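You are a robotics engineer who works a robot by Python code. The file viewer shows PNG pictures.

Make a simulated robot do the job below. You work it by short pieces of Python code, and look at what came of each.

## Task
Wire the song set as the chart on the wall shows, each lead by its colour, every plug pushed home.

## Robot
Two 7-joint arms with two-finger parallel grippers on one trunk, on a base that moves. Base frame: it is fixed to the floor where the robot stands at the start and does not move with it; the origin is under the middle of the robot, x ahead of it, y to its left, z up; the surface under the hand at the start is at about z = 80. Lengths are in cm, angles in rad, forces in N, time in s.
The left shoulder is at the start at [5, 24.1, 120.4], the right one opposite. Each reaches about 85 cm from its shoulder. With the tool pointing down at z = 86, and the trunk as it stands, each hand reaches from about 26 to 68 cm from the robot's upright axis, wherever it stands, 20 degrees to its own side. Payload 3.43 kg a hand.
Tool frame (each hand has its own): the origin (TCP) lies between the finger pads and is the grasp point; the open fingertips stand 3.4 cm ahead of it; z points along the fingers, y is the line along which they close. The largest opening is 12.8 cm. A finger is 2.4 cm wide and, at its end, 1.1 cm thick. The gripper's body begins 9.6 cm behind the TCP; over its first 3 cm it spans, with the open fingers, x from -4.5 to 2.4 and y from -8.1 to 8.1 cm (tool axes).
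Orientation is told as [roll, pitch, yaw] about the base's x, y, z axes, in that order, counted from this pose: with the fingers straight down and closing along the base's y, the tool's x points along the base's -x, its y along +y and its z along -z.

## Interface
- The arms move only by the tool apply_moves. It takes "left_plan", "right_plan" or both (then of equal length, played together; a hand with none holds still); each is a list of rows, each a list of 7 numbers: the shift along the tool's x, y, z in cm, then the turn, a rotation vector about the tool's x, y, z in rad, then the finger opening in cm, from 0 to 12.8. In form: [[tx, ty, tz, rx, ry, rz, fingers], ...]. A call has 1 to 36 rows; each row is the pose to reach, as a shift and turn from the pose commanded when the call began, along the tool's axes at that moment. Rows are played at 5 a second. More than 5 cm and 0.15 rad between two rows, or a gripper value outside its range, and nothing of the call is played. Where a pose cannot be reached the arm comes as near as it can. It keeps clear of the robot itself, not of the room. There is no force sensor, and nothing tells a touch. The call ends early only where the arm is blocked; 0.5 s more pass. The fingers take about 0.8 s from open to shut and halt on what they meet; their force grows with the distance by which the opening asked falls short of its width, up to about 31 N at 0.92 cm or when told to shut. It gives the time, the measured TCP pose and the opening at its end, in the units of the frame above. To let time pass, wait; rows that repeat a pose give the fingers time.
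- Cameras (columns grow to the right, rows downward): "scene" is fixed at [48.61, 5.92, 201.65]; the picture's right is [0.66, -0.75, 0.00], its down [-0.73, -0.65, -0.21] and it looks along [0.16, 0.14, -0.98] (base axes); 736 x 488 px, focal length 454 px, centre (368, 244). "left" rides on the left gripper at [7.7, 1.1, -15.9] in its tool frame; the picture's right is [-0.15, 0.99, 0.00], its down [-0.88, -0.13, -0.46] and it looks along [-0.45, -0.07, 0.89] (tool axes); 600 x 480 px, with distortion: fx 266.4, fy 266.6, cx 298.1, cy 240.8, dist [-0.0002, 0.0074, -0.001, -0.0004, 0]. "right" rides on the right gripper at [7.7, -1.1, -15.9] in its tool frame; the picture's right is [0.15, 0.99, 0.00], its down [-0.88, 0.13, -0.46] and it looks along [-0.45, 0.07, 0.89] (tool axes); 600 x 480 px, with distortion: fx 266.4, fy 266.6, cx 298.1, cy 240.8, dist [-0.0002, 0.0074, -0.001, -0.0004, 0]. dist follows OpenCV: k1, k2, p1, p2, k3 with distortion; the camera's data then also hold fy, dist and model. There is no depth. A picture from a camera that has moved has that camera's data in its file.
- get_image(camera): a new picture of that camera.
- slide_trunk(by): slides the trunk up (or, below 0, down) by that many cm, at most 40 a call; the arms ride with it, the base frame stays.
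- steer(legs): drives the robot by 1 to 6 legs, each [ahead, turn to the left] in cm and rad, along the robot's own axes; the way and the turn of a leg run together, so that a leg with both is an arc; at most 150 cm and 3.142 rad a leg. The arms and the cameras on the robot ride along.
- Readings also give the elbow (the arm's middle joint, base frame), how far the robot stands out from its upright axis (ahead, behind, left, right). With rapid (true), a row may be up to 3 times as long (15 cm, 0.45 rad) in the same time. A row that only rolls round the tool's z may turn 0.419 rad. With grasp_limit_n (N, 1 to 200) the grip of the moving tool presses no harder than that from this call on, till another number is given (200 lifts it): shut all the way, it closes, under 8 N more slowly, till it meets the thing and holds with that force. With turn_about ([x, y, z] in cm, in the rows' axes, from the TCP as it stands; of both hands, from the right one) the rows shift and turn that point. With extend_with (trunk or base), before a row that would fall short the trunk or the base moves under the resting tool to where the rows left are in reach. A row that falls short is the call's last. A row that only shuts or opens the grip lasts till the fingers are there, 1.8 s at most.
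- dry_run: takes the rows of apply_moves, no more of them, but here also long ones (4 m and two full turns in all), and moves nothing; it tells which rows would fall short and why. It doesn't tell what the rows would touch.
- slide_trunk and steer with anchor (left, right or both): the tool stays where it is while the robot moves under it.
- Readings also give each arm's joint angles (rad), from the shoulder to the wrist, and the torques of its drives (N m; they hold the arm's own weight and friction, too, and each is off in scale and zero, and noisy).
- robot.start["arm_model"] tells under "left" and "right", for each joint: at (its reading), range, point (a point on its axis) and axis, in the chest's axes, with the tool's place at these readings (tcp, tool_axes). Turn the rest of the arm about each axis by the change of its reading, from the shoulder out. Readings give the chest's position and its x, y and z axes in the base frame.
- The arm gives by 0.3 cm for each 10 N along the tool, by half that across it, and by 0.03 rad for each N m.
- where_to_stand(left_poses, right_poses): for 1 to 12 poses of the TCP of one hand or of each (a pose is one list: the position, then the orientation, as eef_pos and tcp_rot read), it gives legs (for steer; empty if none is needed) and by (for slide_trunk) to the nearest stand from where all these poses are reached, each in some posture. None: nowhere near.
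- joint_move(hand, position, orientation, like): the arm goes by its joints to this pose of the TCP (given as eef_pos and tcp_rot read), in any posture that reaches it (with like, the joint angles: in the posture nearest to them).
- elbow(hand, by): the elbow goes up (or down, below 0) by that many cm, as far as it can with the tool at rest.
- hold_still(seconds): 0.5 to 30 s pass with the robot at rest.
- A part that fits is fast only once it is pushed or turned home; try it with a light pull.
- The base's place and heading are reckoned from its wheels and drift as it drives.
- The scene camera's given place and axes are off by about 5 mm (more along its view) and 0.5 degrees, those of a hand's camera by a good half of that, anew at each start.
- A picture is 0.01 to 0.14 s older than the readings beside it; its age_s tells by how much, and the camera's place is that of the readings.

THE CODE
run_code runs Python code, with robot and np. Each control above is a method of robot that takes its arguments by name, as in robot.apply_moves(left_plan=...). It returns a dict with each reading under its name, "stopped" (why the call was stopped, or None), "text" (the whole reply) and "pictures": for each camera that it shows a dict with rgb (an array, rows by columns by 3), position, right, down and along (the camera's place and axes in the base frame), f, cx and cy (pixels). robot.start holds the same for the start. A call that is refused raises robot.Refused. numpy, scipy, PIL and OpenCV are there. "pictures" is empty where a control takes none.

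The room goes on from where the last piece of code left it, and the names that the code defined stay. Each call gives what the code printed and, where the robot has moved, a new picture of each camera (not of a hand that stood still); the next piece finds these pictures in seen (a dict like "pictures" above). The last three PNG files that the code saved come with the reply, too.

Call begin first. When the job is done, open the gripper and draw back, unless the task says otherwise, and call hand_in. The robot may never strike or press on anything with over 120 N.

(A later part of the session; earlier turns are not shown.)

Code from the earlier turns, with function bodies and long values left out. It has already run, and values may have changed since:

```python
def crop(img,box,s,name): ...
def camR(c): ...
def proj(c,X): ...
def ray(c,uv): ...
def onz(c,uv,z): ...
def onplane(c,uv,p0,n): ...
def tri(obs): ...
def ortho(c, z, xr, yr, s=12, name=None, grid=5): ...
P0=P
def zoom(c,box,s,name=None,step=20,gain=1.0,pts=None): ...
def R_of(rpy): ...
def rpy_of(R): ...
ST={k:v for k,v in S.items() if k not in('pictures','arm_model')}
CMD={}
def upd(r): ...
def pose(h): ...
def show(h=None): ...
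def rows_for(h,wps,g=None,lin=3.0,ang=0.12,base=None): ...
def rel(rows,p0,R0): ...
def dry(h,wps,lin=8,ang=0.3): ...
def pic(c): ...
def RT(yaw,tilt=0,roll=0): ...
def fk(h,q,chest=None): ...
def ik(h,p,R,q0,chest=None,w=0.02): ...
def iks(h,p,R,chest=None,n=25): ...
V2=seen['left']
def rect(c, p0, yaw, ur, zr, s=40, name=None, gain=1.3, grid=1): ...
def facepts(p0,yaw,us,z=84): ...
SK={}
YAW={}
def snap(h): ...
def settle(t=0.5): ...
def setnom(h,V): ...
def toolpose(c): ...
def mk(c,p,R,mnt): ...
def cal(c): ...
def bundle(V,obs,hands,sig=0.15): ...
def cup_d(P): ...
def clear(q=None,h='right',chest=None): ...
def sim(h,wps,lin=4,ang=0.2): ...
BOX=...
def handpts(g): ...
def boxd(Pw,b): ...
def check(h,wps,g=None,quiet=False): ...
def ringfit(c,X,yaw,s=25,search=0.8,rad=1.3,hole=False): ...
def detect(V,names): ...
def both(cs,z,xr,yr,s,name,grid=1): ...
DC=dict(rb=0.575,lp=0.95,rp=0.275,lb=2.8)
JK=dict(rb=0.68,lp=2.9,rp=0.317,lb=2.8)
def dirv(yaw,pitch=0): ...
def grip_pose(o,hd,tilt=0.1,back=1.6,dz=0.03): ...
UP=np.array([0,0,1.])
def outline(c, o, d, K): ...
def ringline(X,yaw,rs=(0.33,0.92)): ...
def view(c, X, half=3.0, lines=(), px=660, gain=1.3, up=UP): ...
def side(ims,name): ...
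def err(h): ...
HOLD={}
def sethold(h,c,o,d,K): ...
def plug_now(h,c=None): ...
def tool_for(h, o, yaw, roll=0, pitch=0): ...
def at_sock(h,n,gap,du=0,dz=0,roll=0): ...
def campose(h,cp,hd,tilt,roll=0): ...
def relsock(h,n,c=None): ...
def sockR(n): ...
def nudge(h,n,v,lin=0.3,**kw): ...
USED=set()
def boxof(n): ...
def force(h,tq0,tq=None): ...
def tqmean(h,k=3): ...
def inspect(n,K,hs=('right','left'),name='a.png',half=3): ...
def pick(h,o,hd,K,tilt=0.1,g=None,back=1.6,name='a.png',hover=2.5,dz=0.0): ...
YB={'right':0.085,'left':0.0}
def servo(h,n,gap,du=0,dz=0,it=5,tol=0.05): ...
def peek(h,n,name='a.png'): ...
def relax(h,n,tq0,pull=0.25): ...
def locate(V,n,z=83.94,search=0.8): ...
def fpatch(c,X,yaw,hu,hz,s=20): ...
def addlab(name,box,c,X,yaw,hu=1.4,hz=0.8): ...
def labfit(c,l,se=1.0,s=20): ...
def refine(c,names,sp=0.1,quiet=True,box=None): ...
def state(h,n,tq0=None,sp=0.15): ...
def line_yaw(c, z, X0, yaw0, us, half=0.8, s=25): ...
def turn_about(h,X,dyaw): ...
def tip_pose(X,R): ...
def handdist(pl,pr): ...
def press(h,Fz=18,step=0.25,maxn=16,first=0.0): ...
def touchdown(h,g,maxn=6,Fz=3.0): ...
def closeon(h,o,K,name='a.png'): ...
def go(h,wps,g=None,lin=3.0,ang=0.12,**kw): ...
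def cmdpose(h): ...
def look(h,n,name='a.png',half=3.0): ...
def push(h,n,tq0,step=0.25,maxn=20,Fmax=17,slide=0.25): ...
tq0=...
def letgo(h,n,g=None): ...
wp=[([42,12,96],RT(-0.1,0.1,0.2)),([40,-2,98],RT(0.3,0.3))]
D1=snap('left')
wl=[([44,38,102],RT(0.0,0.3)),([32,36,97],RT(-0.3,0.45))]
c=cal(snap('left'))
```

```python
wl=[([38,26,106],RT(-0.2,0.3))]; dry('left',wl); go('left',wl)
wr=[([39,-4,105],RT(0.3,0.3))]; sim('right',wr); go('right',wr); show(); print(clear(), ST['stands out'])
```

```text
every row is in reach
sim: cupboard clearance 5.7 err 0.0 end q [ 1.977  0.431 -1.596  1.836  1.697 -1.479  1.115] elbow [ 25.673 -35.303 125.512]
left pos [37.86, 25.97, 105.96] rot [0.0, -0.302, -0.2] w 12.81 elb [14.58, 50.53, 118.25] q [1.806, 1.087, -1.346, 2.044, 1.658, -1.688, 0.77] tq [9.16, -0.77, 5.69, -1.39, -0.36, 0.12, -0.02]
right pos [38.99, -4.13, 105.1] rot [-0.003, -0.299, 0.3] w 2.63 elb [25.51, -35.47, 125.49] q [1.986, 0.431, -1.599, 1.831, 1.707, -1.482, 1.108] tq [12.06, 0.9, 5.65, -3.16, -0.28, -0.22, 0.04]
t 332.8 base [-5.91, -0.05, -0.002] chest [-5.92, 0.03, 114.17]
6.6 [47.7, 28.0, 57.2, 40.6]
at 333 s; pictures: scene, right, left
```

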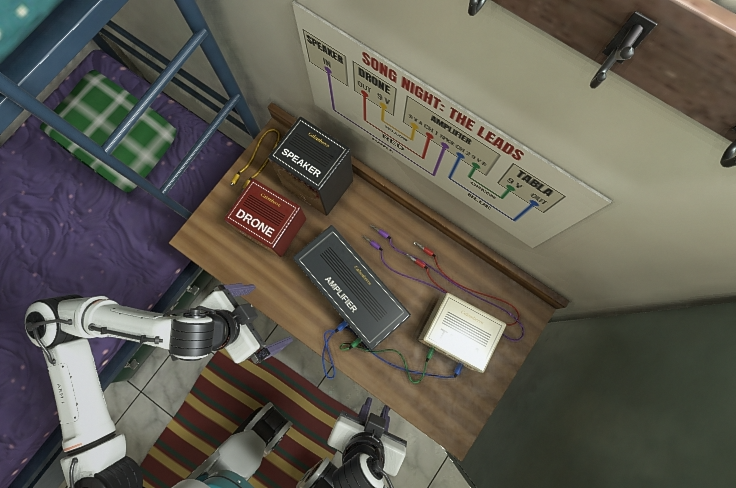

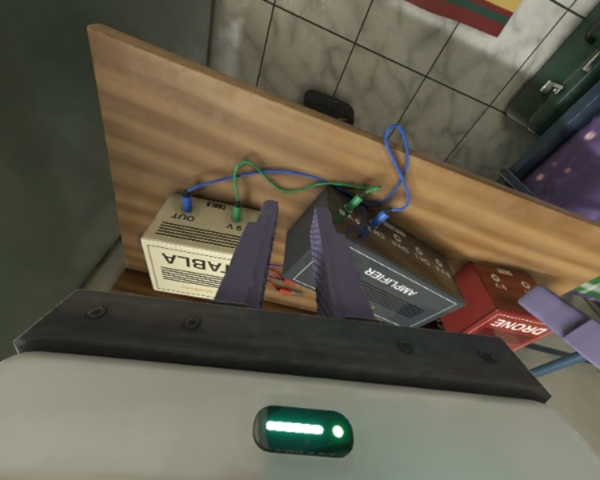

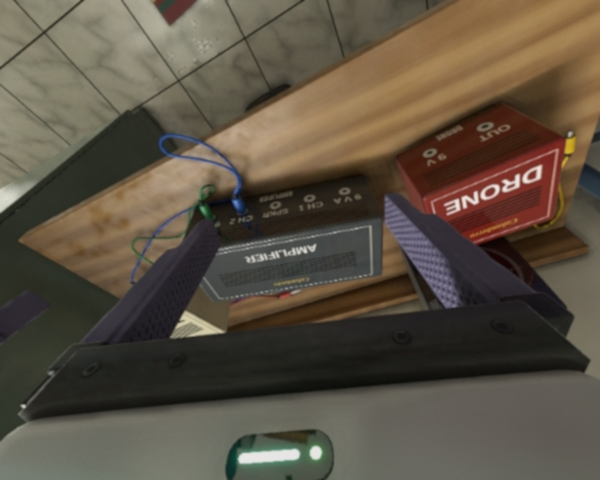

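```python
r=upd(robot.steer(legs=[[0,0.63]])); CMD.clear(); print(r['text'].split('clock')[0]); show()
if not r['stopped']:
    x,y,hh=ST['robot x, y, heading']
    r=upd(robot.steer(legs=[[22.3,0]])); print(r['text'].split('clock')[0]); show()
```

```text
left pos [13.3, 47.16, 106.02] rot [0.002, -0.302, 0.446] w 12.81 elb [-19.95, 52.9, 118.19] q [1.805, 1.086, -1.346, 2.044, 1.658, -1.688, 0.771] tq [8.68, -0.23, 5.43, -1.71, -0.38, 0.08, -0.07]
right pos [32.34, 24.07, 105.39] rot [-0.002, -0.296, 0.956] w 2.63 elb [40.36, -9.01, 125.69] q [1.983, 0.429, -1.597, 1.827, 1.707, -1.482, 1.1] tq [11.29, 1.57, 5.72, -2.32, -0.32, -0.04, 0.03]
t 334.9 base [-6.12, 0.16, 0.648] chest [-5.9, 0.01, 114.17]

left pos [30.91, 60.68, 105.9] rot [0.0, -0.302, 0.446] w 12.81 elb [-2.33, 66.15, 118.37] q [1.805, 1.084, -1.346, 2.044, 1.658, -1.688, 0.773] tq [9.19, -0.64, 5.52, -1.41, -0.33, 0.17, -0.04]
right pos [49.93, 37.34, 105.2] rot [-0.002, -0.296, 0.956] w 2.63 elb [58.07, 4.57, 125.9] q [1.983, 0.429, -1.597, 1.827, 1.707, -1.482, 1.1] tq [12.07, 1.77, 5.38, -2.53, -0.33, -0.06, 0.02]
t 336.9 base [11.75, 13.25, 0.648] chest [11.58, 13.44, 114.15]
at 337 s; pictures: scene, right, left
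```

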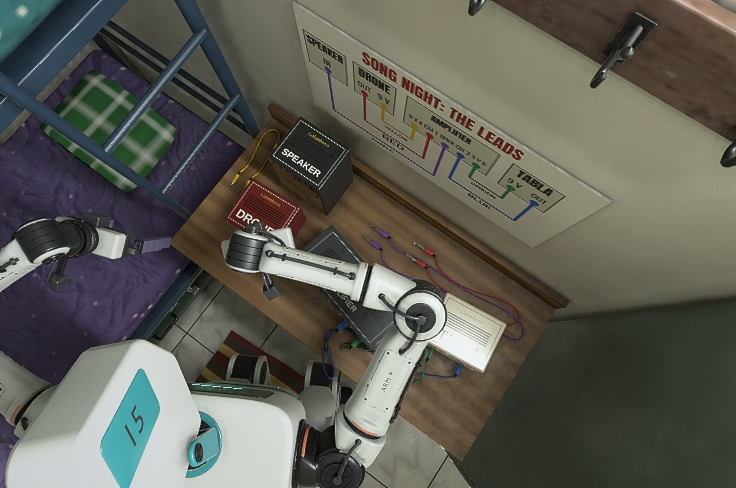

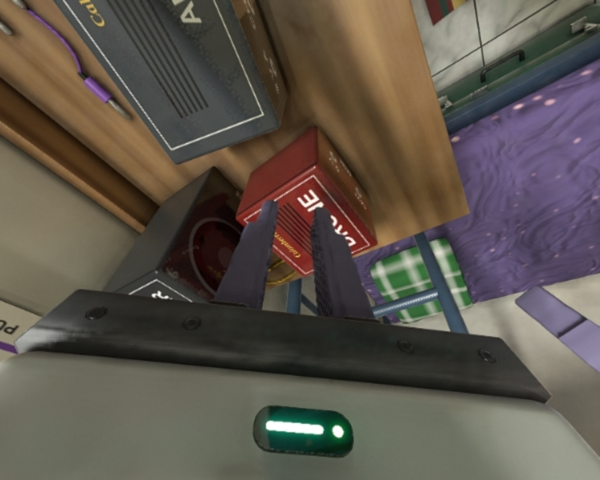

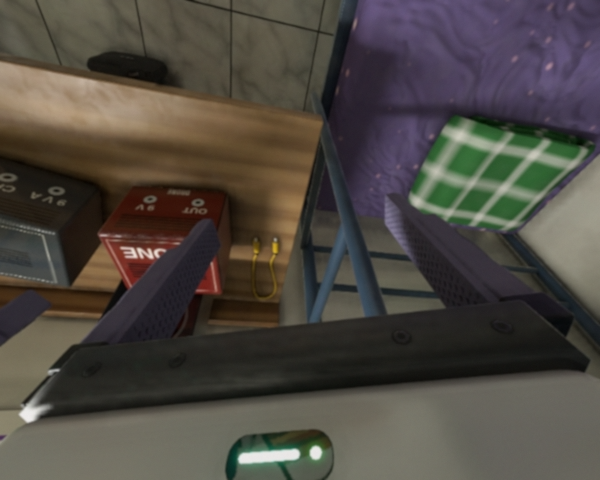

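```python
c=cal(snap('left'))
def bearing(c,uv): d=ray(c,uv); return c['position'][:2],d[:2]/np.linalg.norm(d[:2])
for uv1,uv2 in [((371,300),(580,113)),((345,205),(500,111))]:
    p1,d1=bearing(c,uv1); p2,d2=bearing(V2,uv2); t=np.linalg.solve(np.stack([d1,-d2],1),p2-p1); print('post',p1+t[0]*d1)
r=upd(robot.steer(legs=[[0,-0.36]])); CMD.clear(); print(r['text'].split('clock')[0]); settle(); show(); print(clear())
W=[snap('left'),snap('right')]
for n in ['9VA','CH1','SPKR','d9V','dOUT']: locate(W,n,search=1.5)
```

```text
post [41.207 72.559]
post [41.295 72.722]

left pos [46.46, 50.73, 106.06] rot [0.001, -0.301, 0.082] w 12.81 elb [17.37, 67.91, 118.51] q [1.805, 1.086, -1.344, 2.046, 1.658, -1.688, 0.773] tq [9.02, -0.53, 5.53, -1.37, -0.34, 0.16, -0.04]
right pos [55.88, 22.24, 105.29] rot [-0.002, -0.298, 0.592] w 2.63 elb [51.81, -11.89, 125.69] q [1.983, 0.428, -1.595, 1.826, 1.707, -1.482, 1.1] tq [12.11, 0.91, 5.27, -2.45, -0.36, -0.09, 0.01]
t 339.0 base [12.34, 13.33, 0.282] chest [11.58, 13.43, 114.15]
17.1
9VA old [50.912 30.092 83.969] on z: [50.614 30.767 83.94 ] sd [0. 0. 0.] 1 tri None
CH1 old [50.156 24.651 83.96 ] on z: [49.919 25.329 83.94 ] sd [0. 0. 0.] 1 tri None
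SPKR old [49.401 19.204 83.951] on z: [49.242 19.873 83.94 ] sd [0. 0. 0.] 1 tri None
d9V old [49.066 42.612 83.999] on z: [48.634 43.277 83.94 ] sd [0. 0. 0.] 1 tri None
dOUT old [47.809 49.463 84.093] on z: [47.365 50.171 83.94 ] sd [0. 0. 0.] 1 tri None
at 339 s; pictures: scene, right, left
```

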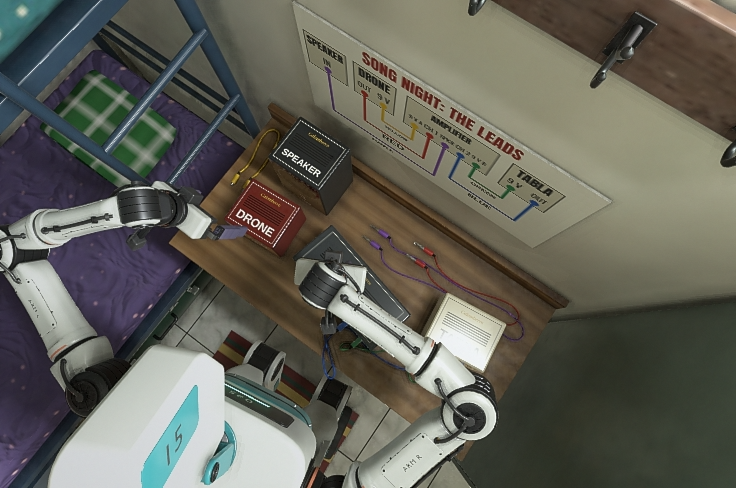

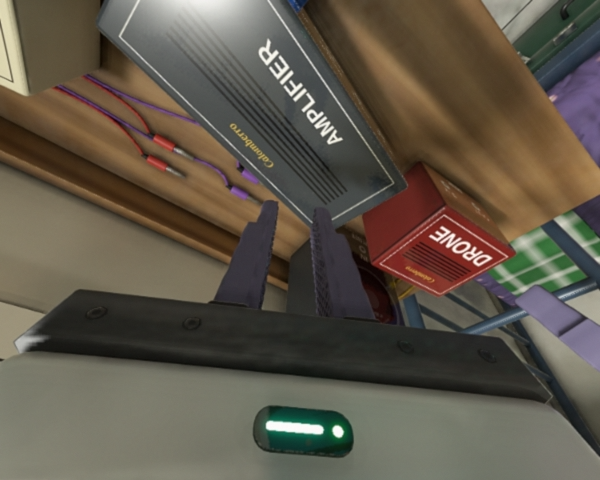

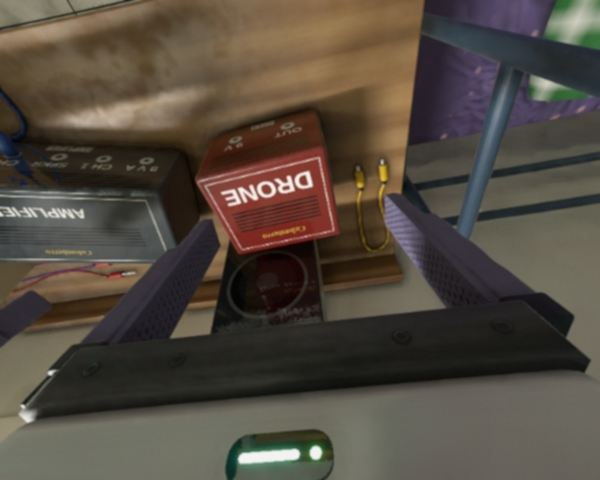

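```python
def remap(pairs):
    A=np.array([a[:2] for a,b in pairs]);B=np.array([b[:2] for a,b in pairs]); ca,cb=A.mean(0),B.mean(0)
    H=(A-ca).T@(B-cb); th=np.arctan2(H[0,1]-H[1,0],H[0,0]+H[1,1]); Q=np.array([[np.cos(th),-np.sin(th)],[np.sin(th),np.cos(th)]])
    f=lambda p:Q@(np.array(p[:2])-ca)+cb
    print('rot',th,'shift',cb-ca,'res',np.abs(np.array([f(a) for a in A])-B).max())
    for n in SK: SK[n]=np.r_[f(SK[n]),SK[n][2]]; YAW[n]+=th
    for b in BOX.values(): b[:2]=list(f(b)); b[2]+=th
    return f
W0=W
pairs=[(SK[n].copy(),locate(W,n,search=1.5)) for n in ['9VA','CH1','SPKR','d9V','dOUT']]
remap(pairs)
for n in SK: SK[n][2]=83.94
print(onplane(P0['scene'],(150,97),[41.2,72.6,0],np.array([-np.sin(.1),np.cos(.1),0])),onplane(P0['scene'],(200,143),[41.2,72.6,0],np.array([-np.sin(.1),np.cos(.1),0])))
def lad_d(P):
    P=np.atleast_2d(P); d=P[:,:2]-[41.0,73.0]; a=d@dirv(.105)[:2]; b=-(d@dirv(.105+np.pi/2)[:2])
    post=np.hypot(a,b)-2.2
    rung=np.min([np.sqrt(np.minimum(a,0)**2+b**2+(P[:,2]-z)**2) for z in RUNG],0)-1.5
    rail=np.hypot(np.maximum(b-1.5,0),np.maximum(129-P[:,2],0))
    return np.minimum(np.minimum(post,rung),rail)
RUNG=[87.5,114.5]
def clear(q=None,h='right',chest=None):
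    q=ST[h+'_joint angles'] if q is None else q; D=cup_d if h=='right' else lad_d
    p,R,pts,_=fk(h,q,chest); t=np.linspace(0,1,12)[:,None]
    return round(min(D(pts[3]).min()-6.6,D(pts[3]+t*(pts[5]-pts[3])).min()-5,D(pts[5]).min()-6.5),1)
def check(h,wps,g=None,quiet=False):
    worst={}
    for p,R,gg in rows_for(h,wps,g,1.5,0.08,cmdpose(h)):
        Pw=handpts(gg)@R.T+p
        ds={k:boxd(Pw,b).min() for k,b in BOX.items()}; ds['table']=Pw[:,2].min()-80; ds['cup']=cup_d(Pw).min()
        ds['ladder']=lad_d(Pw).min(); ds['wall']=(-(Pw[:,:2]-[85,9])@dirv(.105)[:2]).min()
        for k,v in ds.items():
            if v<worst.get(k,(99,))[0]: worst[k]=(round(float(v),2),p.round(1).tolist())
    if not quiet: print('near:',{k:v for k,v in worst.items() if v[0]<3})
    return min(v[0] for v in worst.values())
q=np.array(ST['left_joint angles']); print(clear(h='left'))
qf=q.copy(); qf[4]-=np.pi; qf[5]*=-1; qf[6]-=np.pi
for nm,q0 in(('now',q),('flip',qf)):
    q1=q0.copy(); q1[6]=-2.8 if nm=='now' else 0
    a,e,el=ik('left',np.array([58,62,84.]),RT(3.31,0.1),q1); print(nm,'pick',a,e,el,clear(a,'left'))
    a,e,el=ik('left',np.array([45,42.5,87.]),RT(0.18,0.1),q0); print(nm,'drone',a,e,el)
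    a,e,el=ik('left',np.array([47,31,87.]),RT(-0.13,0.1),q0); print(nm,'amp',a,e,el)
```

```text
9VA old [50.912 30.092 83.969] on z: [50.614 30.767 83.94 ] sd [0. 0. 0.] 1 tri None
CH1 old [50.156 24.651 83.96 ] on z: [49.919 25.329 83.94 ] sd [0. 0. 0.] 1 tri None
SPKR old [49.401 19.204 83.951] on z: [49.242 19.873 83.94 ] sd [0. 0. 0.] 1 tri None
d9V old [49.066 42.612 83.999] on z: [48.634 43.277 83.94 ] sd [0. 0. 0.] 1 tri None
dOUT old [47.809 49.463 84.093] on z: [47.365 50.171 83.94 ] sd [0. 0. 0.] 1 tri None
rot 0.009468278128596163 shift [-0.314  0.679] res 0.045838611098602655
[ 56.346  74.12  114.747] [58.236 74.309 88.953]
4.1
now pick [ 1.442  0.609 -1.55   0.904  1.538 -1.562 -2.961] 0.0012698697301628328 [ 30.479  60.794 110.781] 4.4
now drone [ 1.462  0.873 -1.573  2.114  1.375 -1.492  1.146] 0.00027670171617115555 [ 23.882  65.503 111.812]
now amp [ 1.47   0.518 -1.586  2.021  1.375 -1.505  1.096] 0.0003177364729153352 [ 32.539  58.806 111.302]
flip pick [ 1.441  0.609 -1.548  0.902 -1.605  1.563  0.18 ] 0.001127223944010263 [ 30.491  60.78  110.76 ] 4.4
flip drone [ 1.462  0.872 -1.573  2.113 -1.766  1.492 -1.996] 0.0002767250122877161 [ 23.895  65.497 111.811]
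flip amp [ 1.47   0.518 -1.586  2.02  -1.767  1.505 -2.046] 0.00031784289182575646 [ 32.548  58.795 111.301]
at 339 s; pictures: none, as the robot has not moved
```

```python
wr=[([52,8,104],RT(0.5,0.3))]; sim('right',wr); check('right',wr); go('right',wr)
wl=[([48,42,106],RT(0.3,0.2))]; check('left',wl,g=3); go('left',wl,g=3); show()
q=np.array(ST['left_joint angles']); qf=q.copy(); qf[4]-=np.pi; qf[5]*=-1; qf[6]-=np.pi
for t in np.linspace(0,1,9):
    p,R,pts,_=fk('left',q+(qf-q)*t); Pw=handpts(3)@R.T+p
    print(p,'ladder %.1f'%lad_d(Pw).min(),'minz %.1f'%Pw[:,2].min())
```

```text
sim: cupboard clearance 4.0 err 0.0 end q [ 2.035  0.897 -1.583  2.284  1.742 -1.53   1.179] elbow [ 47.458 -25.205 123.481]
near: {}
near: {}
left pos [48.07, 41.87, 106.06] rot [0.001, -0.195, 0.296] w 2.97 elb [26.14, 63.55, 120.43] q [1.829, 0.761, -1.372, 1.963, 1.705, -1.78, 1.236] tq [10.41, 0.39, 5.91, -1.29, -0.33, 0.13, -0.08]
right pos [51.94, 7.67, 104.05] rot [0.003, -0.298, 0.497] w 2.63 elb [47.4, -25.45, 123.27] q [2.03, 0.902, -1.574, 2.283, 1.745, -1.536, 1.176] tq [8.37, 0.05, 4.24, -2.61, -0.32, -0.11, 0.08]
t 341.7 base [12.34, 13.33, 0.282] chest [11.59, 13.42, 114.15]
[ 48.033  42.031 106.043] ladder 21.4 minz 102.5
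[ 59.949  39.029 112.216] ladder 23.2 minz 108.9
[ 65.737  34.895 123.259] ladder 24.1 minz 116.7
[ 63.595  28.622 132.897] ladder 25.3 minz 121.9
[ 56.238  21.705 135.448] ladder 29.6 minz 122.0
[ 48.788  17.62  129.423] ladder 34.5 minz 123.2
[ 45.276  19.694 118.458] ladder 33.0 minz 114.9
[ 46.087  28.738 108.965] ladder 25.7 minz 104.6
[ 48.019  42.037 106.044] ladder 21.4 minz 102.5
at 342 s; pictures: scene, right, left
```

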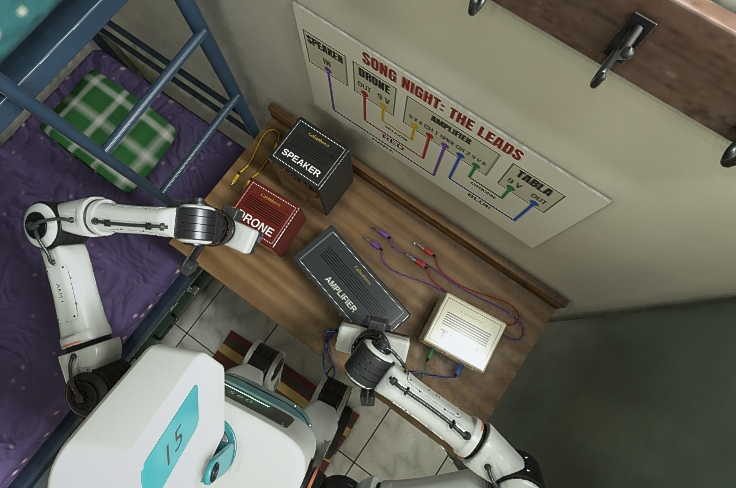

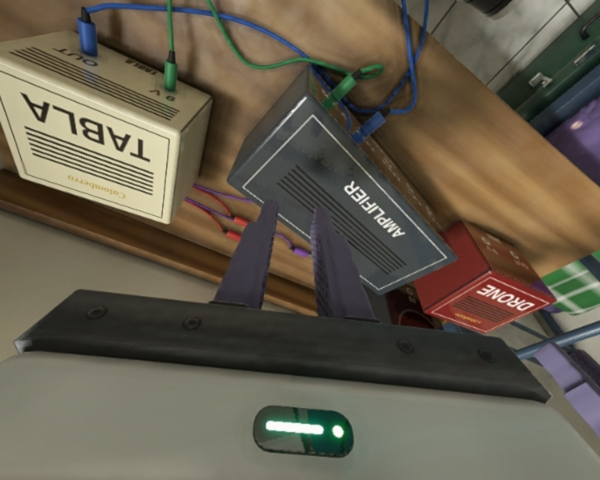

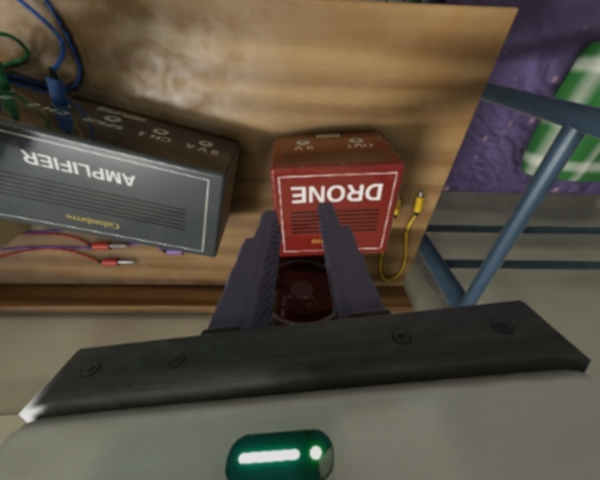

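```python
def cup_d(P):
    P=np.atleast_2d(P); d=P[:,:2]-[39.0,-36.1]
    a=d@[np.cos(.11),np.sin(.11)]; b=d@[-np.sin(.11),np.cos(.11)]
    return np.hypot(np.maximum(-a,0),np.maximum(b,0))
RUNG=[89,114.7]
W=[W0[0],snap('left')]
wr=[([55,9,99],RT(0.5,0.3))]; sim('right',wr); check('right',wr); go('right',wr)
r=upd(robot.joint_move(hand='left',position=ST['left_eef_pos'],orientation=ST['left_tcp_rot'],like=list(map(float,qf)))); CMD.pop('left',None); show('left')
wl=[([50,46,103],RT(1.6,0.1)),([52,54,102],RT(2.8,0.1)),([55,61,95],RT(3.31,0.1))]
check('left',wl,g=5); sim('left',wl); dry('left',wl)
```

```text
sim: cupboard clearance 3.6 err 0.0 end q [ 1.913  0.877 -1.669  2.238  1.571 -1.442  1.149] elbow [ 48.774 -24.403 121.114]
near: {}
left pos [48.01, 41.81, 106.01] rot [-0.003, -0.193, 0.294] w 2.97 elb [26.29, 63.55, 120.42] q [1.791, 0.761, -1.333, 1.97, -1.452, 1.798, -1.906] tq [11.38, 0.2, 5.56, -1.22, -0.35, -0.09, -0.02]
t 348.0 base [12.34, 13.33, 0.282] chest [11.76, 13.43, 114.4]
near: {'drone': (0.86, [54.6, 60.0, 96.0])}
sim: cupboard clearance 3.2 err 0.0 end q [ 1.656  0.749 -1.584  1.168 -1.5    1.732  0.31 ] elbow [ 27.415  63.526 116.431]
every row is in reach
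at 348 s; pictures: scene, right
```

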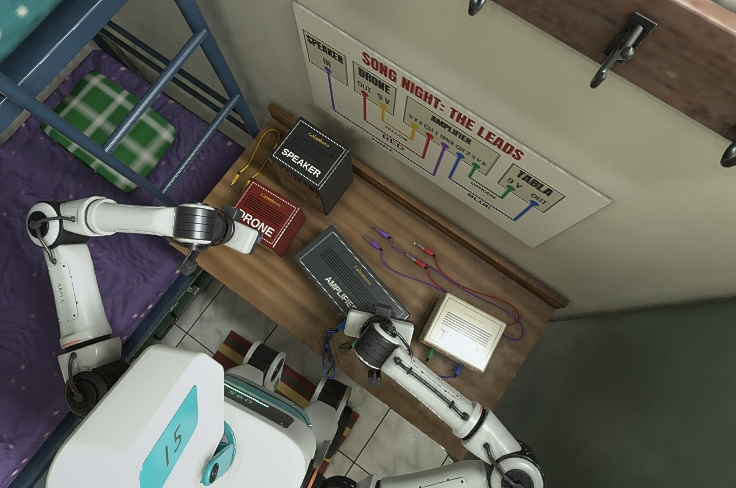

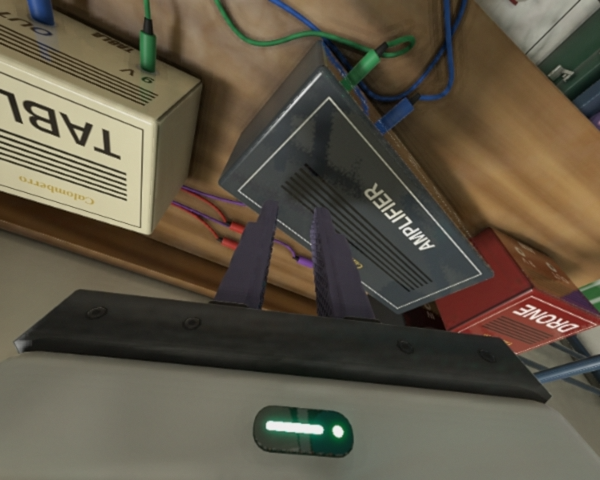

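```python
wl=[([50,46,103],RT(1.6,0.1)),([52,54,102],RT(2.8,0.1)),([55,62,98],RT(3.31,0.1)),([57,63,90],RT(3.31,0.1))]
sim('left',wl)
if check('left',wl,g=5)>1.2:
    go('left',wl[:2],g=5); print(clear(h='left')); go('left',wl[2:],g=5,lin=2); settle(); show('left'); print(clear(h='left'))
    c=cal(snap('left')); ortho(c,80.575,(52,66),(57,70),70,'a.png',1)
```

```text
sim: cupboard clearance 2.9 err 0.0 end q [ 1.571  0.676 -1.607  0.985 -1.531  1.639  0.196] elbow [ 29.305  62.202 114.338]
near: {'drone': (2.43, [57.0, 63.0, 90.0]), 'ladder': (2.56, [55.0, 62.0, 98.0])}
3.6
left pos [56.98, 63.21, 90.27] rot [-0.004, -0.1, -2.971] w 4.95 elb [29.46, 61.95, 115.88] q [1.662, 0.663, -1.782, 0.972, -1.408, 1.583, 0.182] tq [15.61, 0.68, 4.91, -0.7, -0.1, 0.06, -0.01]
t 355.4 base [12.34, 13.33, 0.282] chest [11.69, 13.41, 114.04]
3.3
at 355 s; pictures: scene, left, a.png
```

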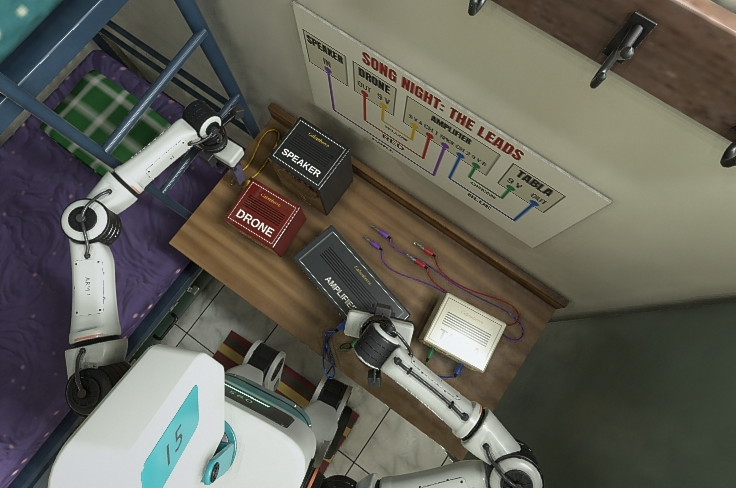

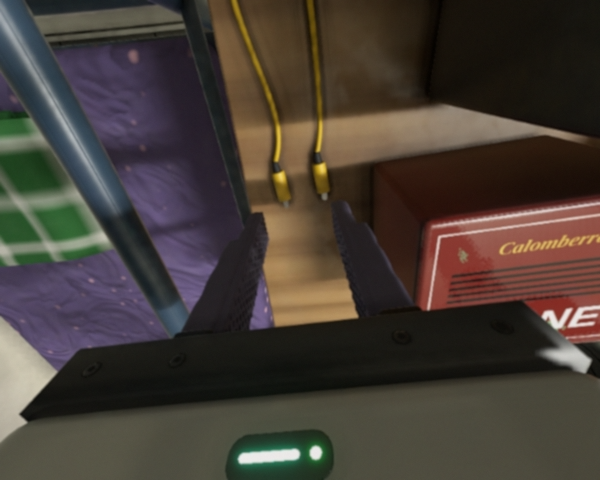

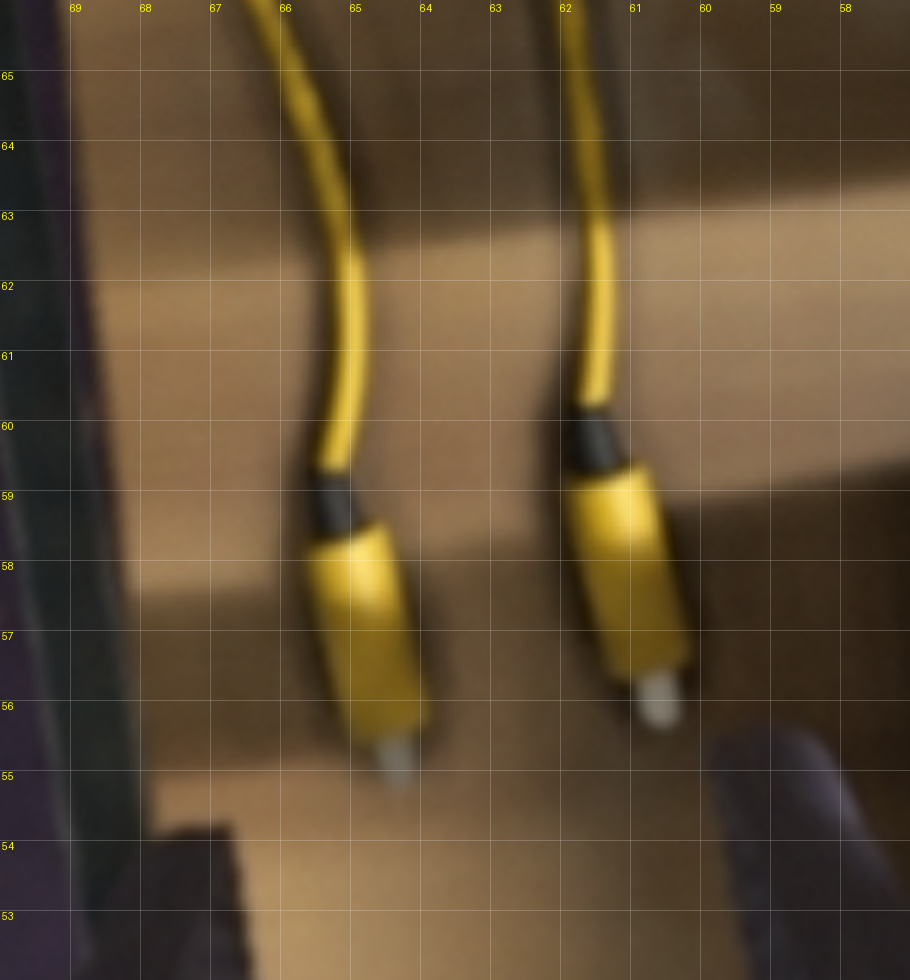

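```python
def pick(h,o,hd,K,tilt=0.1,g=None,back=1.65,name='a.png',hover=2.5):
    o=np.array([o[0],o[1],80+K['rb']]); g=g or 2*K['rb']+1.45
    pg,Rg=grip_pose(o,hd,tilt,back,0.0)
    go(h,[(pg+hover*UP,Rg)],g=g,lin=1.5); print('clear',clear(h=h))
    go(h,[(pg+0.8*UP,Rg)],g=g,lin=0.7); settle()
    c=cal(snap(h)); e=c['p']-CMD[h][0]; print('err',e)
    go(h,[(pg-np.clip(e,-.3,.3)*[0.8,0.8,0.7]+0.22*UP,Rg)],g=g,lin=0.25); settle()
    touchdown(h,g,Fz=2.0)
    return closeon(h,o,K,name)
hdY=3.364
oo=np.array([54.7,64.25,0])-0.95*dirv(hdY); oi=np.array([55.6,60.5,0])-0.95*dirv(hdY)
for o_ in(oo,oi):
    pg,Rg=grip_pose(o_,hdY); check('left',[(pg+2.5*UP,Rg),(pg,Rg)],g=2.6); sim('left',[(pg,Rg)])
```

```text
near: {'drone': (1.31, [57.5, 64.9, 83.5]), 'table': (0.03, [57.5, 64.9, 83.5]), 'ladder': (2.58, [57.5, 64.9, 83.5])}
sim: cupboard clearance 3.2 err 0.0 end q [ 1.534  0.614 -1.793  0.822 -1.412  1.472  0.136] elbow [ 30.63   60.949 112.629]
near: {'drone': (0.57, [58.4, 61.1, 83.5]), 'spk': (1.18, [58.4, 61.1, 83.5]), 'table': (0.03, [58.4, 61.1, 83.5])}
sim: cupboard clearance 4.1 err 0.0 end q [ 1.541  0.587 -1.794  0.903 -1.416  1.465  0.242] elbow [ 31.253  60.378 112.801]
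at 355 s; pictures: none, as the robot has not moved
```

```python
BOX['drone'][5]=91.8
Y1=pick('left',oo,hdY,DC,tilt=0.06)
```

```text
clear 2.5
err [0.017 0.151 0.179]
corner z 80.19 F [ 0.1 -0.2  0.2]
corner z 80.10 F [-0.  -0.1  0.1]
corner z 80.05 F [ 1.4 -1.1 -2.6]
w 1.08 corner z 80.0188768854125
in hand [-1.781  0.     3.014] [-0.998  0.     0.057]
at 365 s; pictures: scene, left, a.png
```

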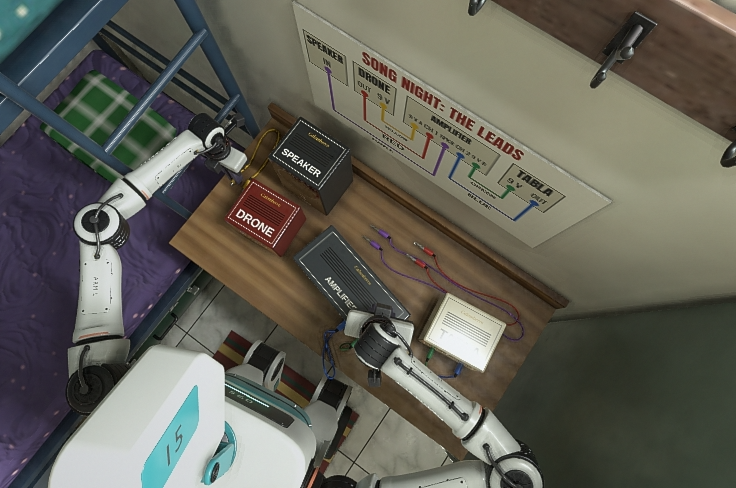

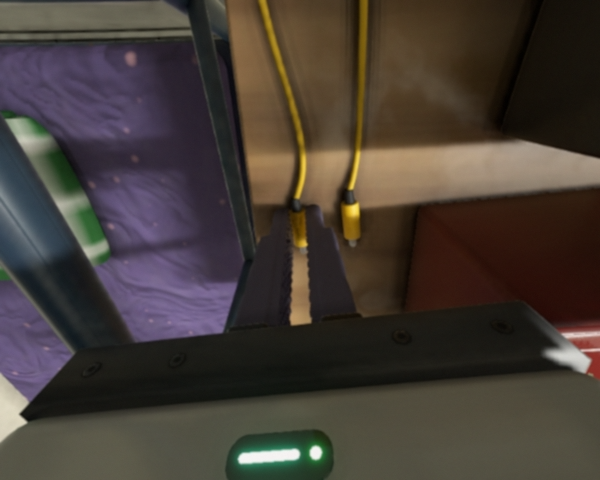

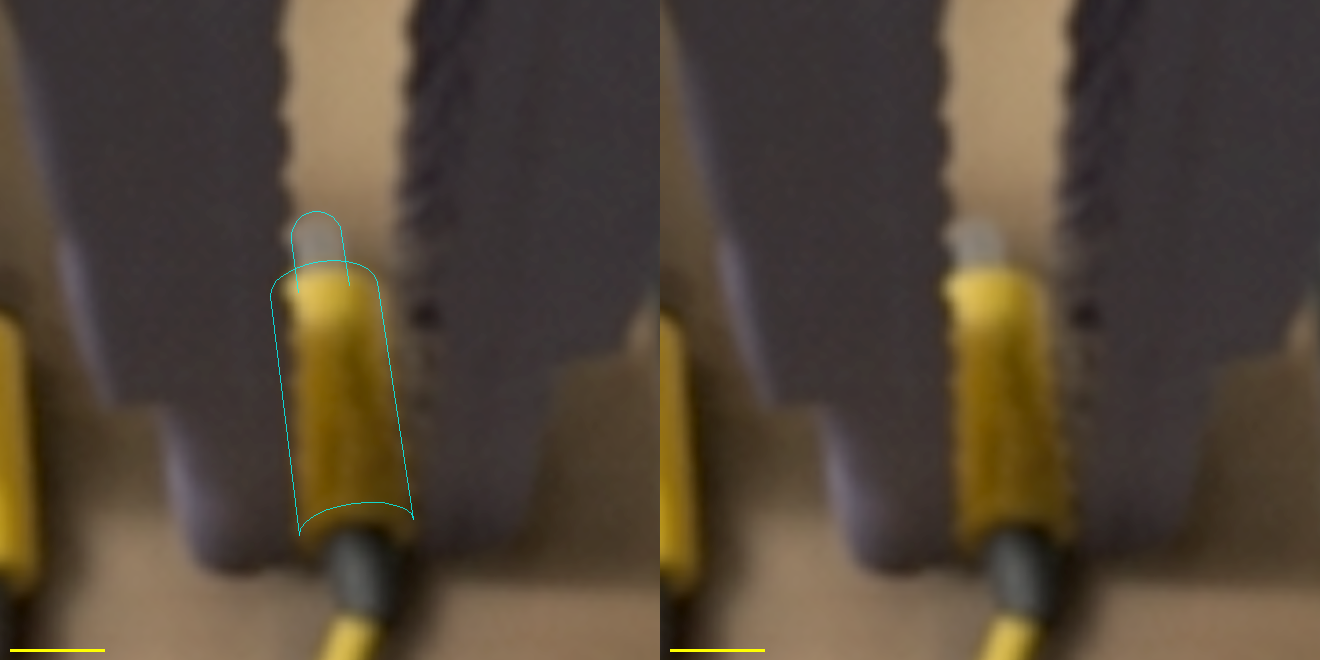

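```python
p,R=CMD['left']
pk,Rk=grip_pose([41.0,59.6,0],3.40,0.06,1.7,0.0)
wl=[(p+1.5*UP,R),(pk+1.5*UP+[6,2,0],Rk),(pk+1.5*UP,Rk),(pk+0.25*UP,Rk)]
sim('left',wl); m=check('left',wl[1:3],g=1.1)
go('left',wl[:1],lin=0.5); go('left',wl[1:3],lin=1.2); print(clear(h='left')); go('left',wl[3:],lin=0.4); settle()
touchdown('left',0,Fz=1.5,maxn=4)
p,R=CMD['left']; go('left',[(p,R)],g=2.6); settle()
go('left',[(p+4*UP,R)],lin=1)
pg,Rg=grip_pose(oi,hdY,0.06)
wl=[([50,61.5,88],Rg),(pg+[-1,0.3,4],Rg)]
if check('left',wl,g=2.6)>1: go('left',wl,lin=2)
settle(); c=cal(snap('left')); ortho(c,80.575,(52,66),(56,69),70,'a.png',1)
```

```text
sim: cupboard clearance 1.5 err 0.0 end q [ 1.612  1.146 -1.837  1.766 -1.564  1.393  0.591] elbow [ 16.008  68.289 114.083]
near: {'drone': (1.32, [56.2, 64.4, 83.5]), 'table': (-0.01, [56.2, 64.4, 83.5]), 'ladder': (2.34, [47.6, 61.7, 85.0])}
4.0
corner z 80.30 F [ 0. -0. -0.]
corner z 80.24 F [ 0.1 -0.1  0. ]
corner z 80.08 F [ 0.1 -0.1 -0.2]
corner z 79.99 F [ 1.4  0.7 -2.8]
near: {'drone': (1.69, [57.3, 61.4, 87.5]), 'ladder': (2.75, [44.3, 60.4, 87.4])}
at 381 s; pictures: scene, left, a.png
```

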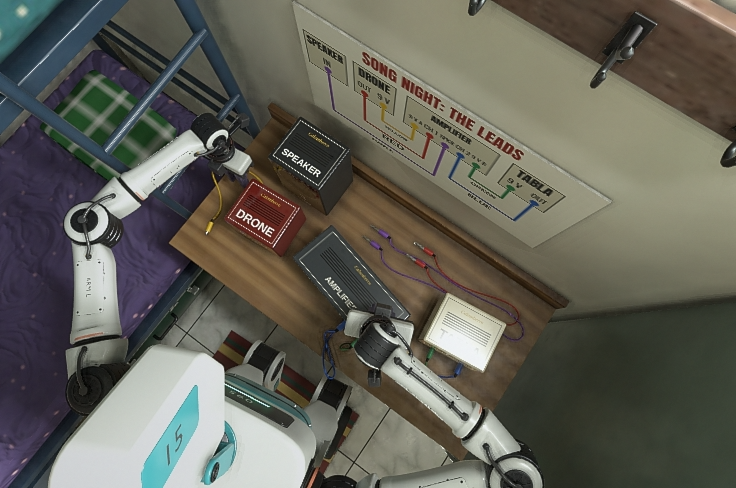

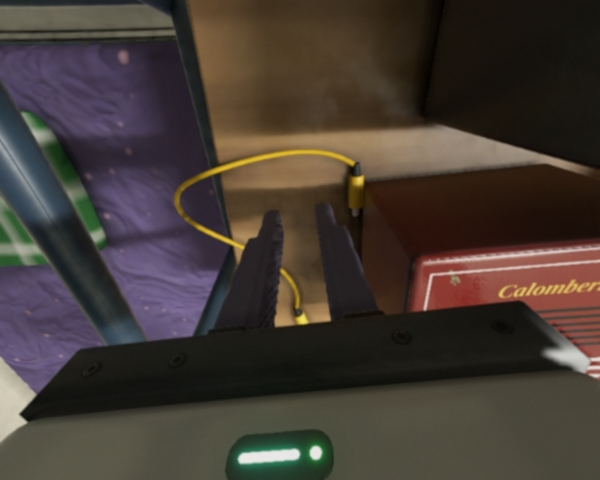

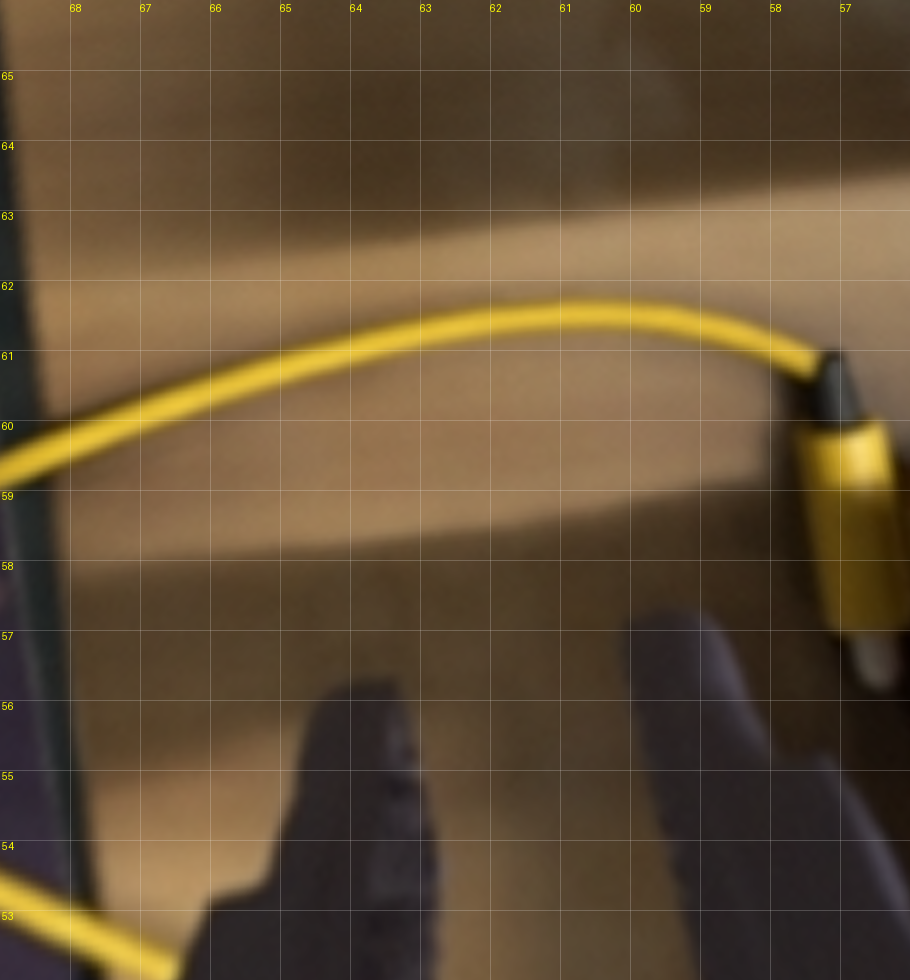

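```python
wl=[([55,61.5,98],Rg),([50,50,103],RT(3.36,0.05)),([46,44,105],RT(3.4,0.0))]
sim('left',wl)
if check('left',wl,g=2.6)>1.2: go('left',wl)
q=np.array(ST['left_joint angles']); qf=q.copy(); qf[4]+=np.pi; qf[5]*=-1; qf[6]-=np.pi; print(q,qf)
for t in np.linspace(0,1,9):
    p,R,pts,_=fk('left',q+(qf-q)*t); Pw=handpts(3)@R.T+p
    print(p,'ladder %.1f'%lad_d(Pw).min(),'minz %.1f'%Pw[:,2].min())
show('right')
```

```text
sim: cupboard clearance 2.3 err 0.0 end q [ 1.937  0.803 -1.554  1.862 -1.242  1.762  1.07 ] elbow [ 24.442  63.954 122.255]
near: {'drone': (1.98, [57.0, 61.4, 88.8]), 'ladder': (2.96, [55.0, 61.5, 98.0])}
[ 2.016  0.803 -1.648  1.874 -1.213  1.714  1.058] [ 2.016  0.803 -1.648  1.874  1.929 -1.714 -2.084]
[ 45.781  44.048 105.212] ladder 19.0 minz 101.8
[ 46.189  31.112 108.921] ladder 23.4 minz 104.6
[ 48.546  22.856 118.33 ] ladder 29.2 minz 114.3
[ 54.31   21.861 127.982] ladder 29.8 minz 119.1
[ 61.894  26.99  132.096] ladder 25.0 minz 120.6
[ 67.328  34.467 128.184] ladder 21.2 minz 119.2
[ 66.673  40.406 118.611] ladder 19.7 minz 114.5
[ 58.65   43.167 109.113] ladder 20.1 minz 104.9
[ 45.795  44.043 105.21 ] ladder 19.0 minz 101.8
right pos [55.04, 8.72, 98.99] rot [0.0, -0.298, 0.498] w 2.63 elb [48.59, -24.55, 121.04] q [1.918, 0.885, -1.672, 2.239, 1.578, -1.44, 1.145] tq [9.5, -0.05, 4.82, -1.31, -0.42, -0.06, 0.1]
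t 384.2 base [12.34, 13.33, 0.282] chest [11.53, 13.36, 114.17]
at 384 s; pictures: scene, left
```

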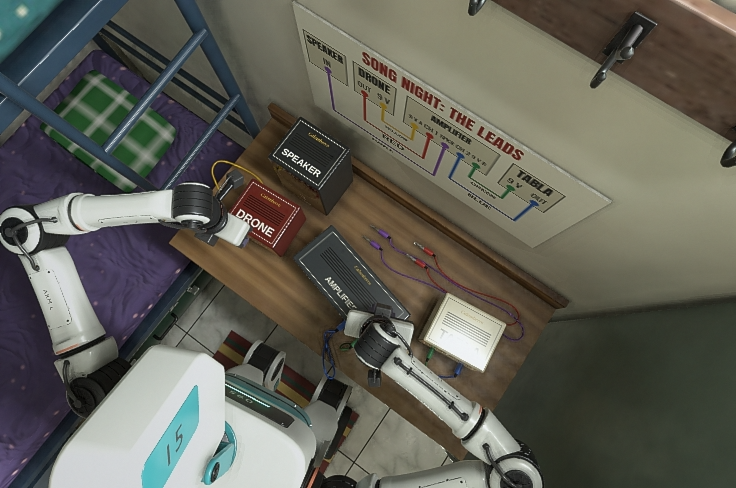

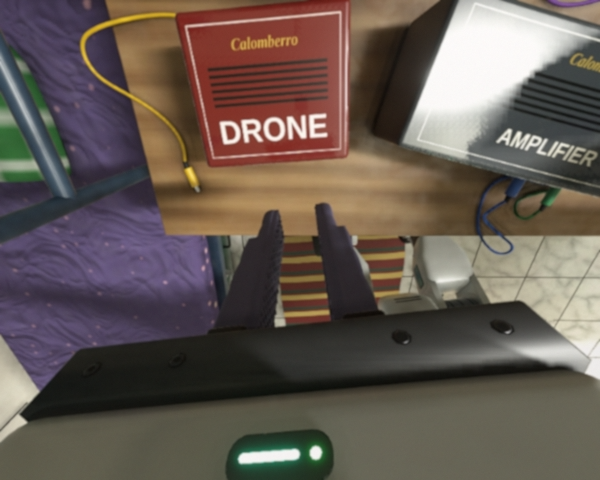

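```python
D2=snap('left')
r=upd(robot.joint_move(hand='left',position=ST['left_eef_pos'],orientation=ST['left_tcp_rot'],like=list(map(float,qf)))); CMD.pop('left',None); show('left')
wl=[([41,54,100],RT(3.4,0.06)),([41,58.5,96],RT(3.4,0.06)),([41.5,59,89],RT(3.4,0.06))]
sim('left',wl)
if check('left',wl,g=4)>1.2: go('left',wl,g=4,lin=2)
settle(); show('left'); c=cal(snap('left')); ortho(c,80.575,(37,50),(53,66),70,'a.png',1)
```

```text
left pos [46.02, 43.94, 105.08] rot [-0.009, 0.01, -2.881] w 2.55 elb [24.36, 63.92, 122.59] q [1.955, 0.801, -1.578, 1.873, 1.897, -1.749, -2.066] tq [10.53, -1.25, 5.58, -2.07, -0.09, -0.1, -0.07]
t 390.6 base [12.34, 13.33, 0.282] chest [11.65, 13.43, 114.38]
sim: cupboard clearance 1.7 err 0.0 end q [ 1.682  1.199 -1.764  1.869  1.619 -1.522 -2.502] elbow [ 14.429  68.676 115.45 ]
near: {'drone': (2.91, [41.5, 59.0, 89.0])}
left pos [41.51, 59.1, 89.15] rot [-0.004, -0.062, -2.885] w 3.95 elb [14.33, 68.28, 114.81] q [1.695, 1.203, -1.754, 1.873, 1.628, -1.543, -2.505] tq [9.51, -0.03, 6.05, -0.03, -0.1, -0.11, -0.04]
t 394.5 base [12.34, 13.33, 0.282] chest [11.61, 13.4, 113.61]
at 394 s; pictures: scene, left, a.png
```

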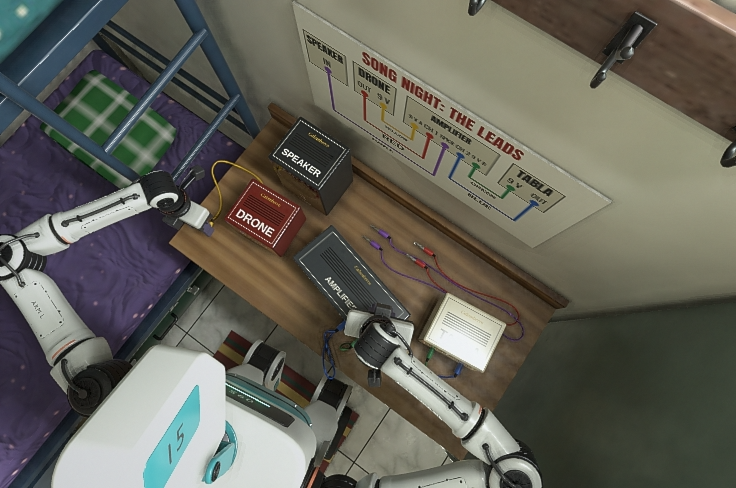

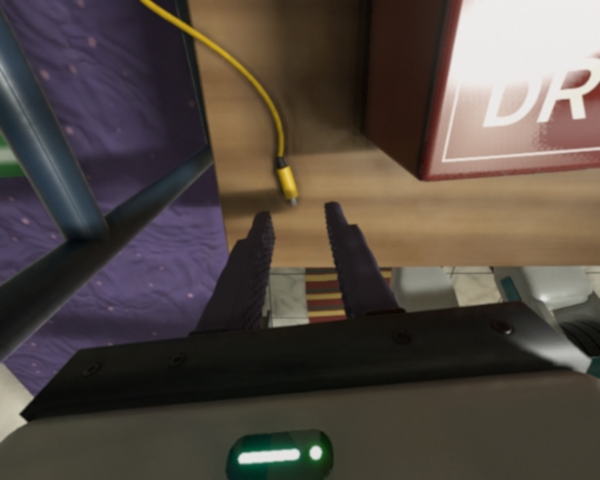

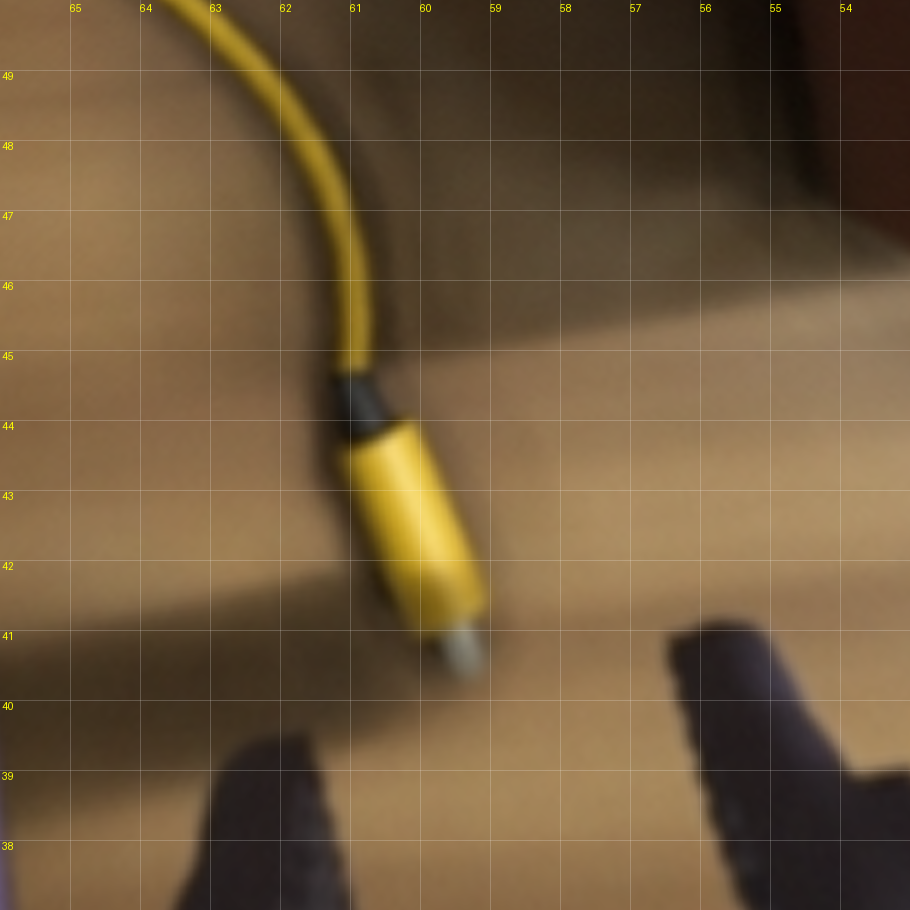

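```python
hd=np.arctan2(59.28-60.98,40.27-44.7)%(2*np.pi); o=np.array([40.27,59.28,0])-0.95*dirv(hd); print(hd,o)
pg,Rg=grip_pose(o,hd,0.08); check('left',[(pg+2.5*UP,Rg),(pg,Rg)],g=2.6); sim('left',[(pg,Rg)])
YB['left']=0.01
Y1=pick('left',o,hd,DC,tilt=0.08)
```

```text
3.508009943445828 [41.157 59.62   0.   ]
near: {'drone': (1.09, [42.9, 60.3, 83.5]), 'table': (0.03, [42.9, 60.3, 83.5]), 'ladder': (2.26, [42.9, 60.3, 86.0])}
sim: cupboard clearance 3.6 err 0.0 end q [ 1.589  1.14  -1.802  1.741  1.593 -1.42  -2.463] elbow [ 16.222  68.328 113.423]
clear 3.5
err [0.045 0.004 0.067]
corner z 80.10 F [-0.  -0.1 -0.3]
corner z 80.05 F [ 0.2 -0.3 -2.1]
w 1.06 corner z 80.04534733838102
in hand [-1.726  0.01   3.103] [-0.997  0.     0.08 ]
at 403 s; pictures: scene, left, a.png
```

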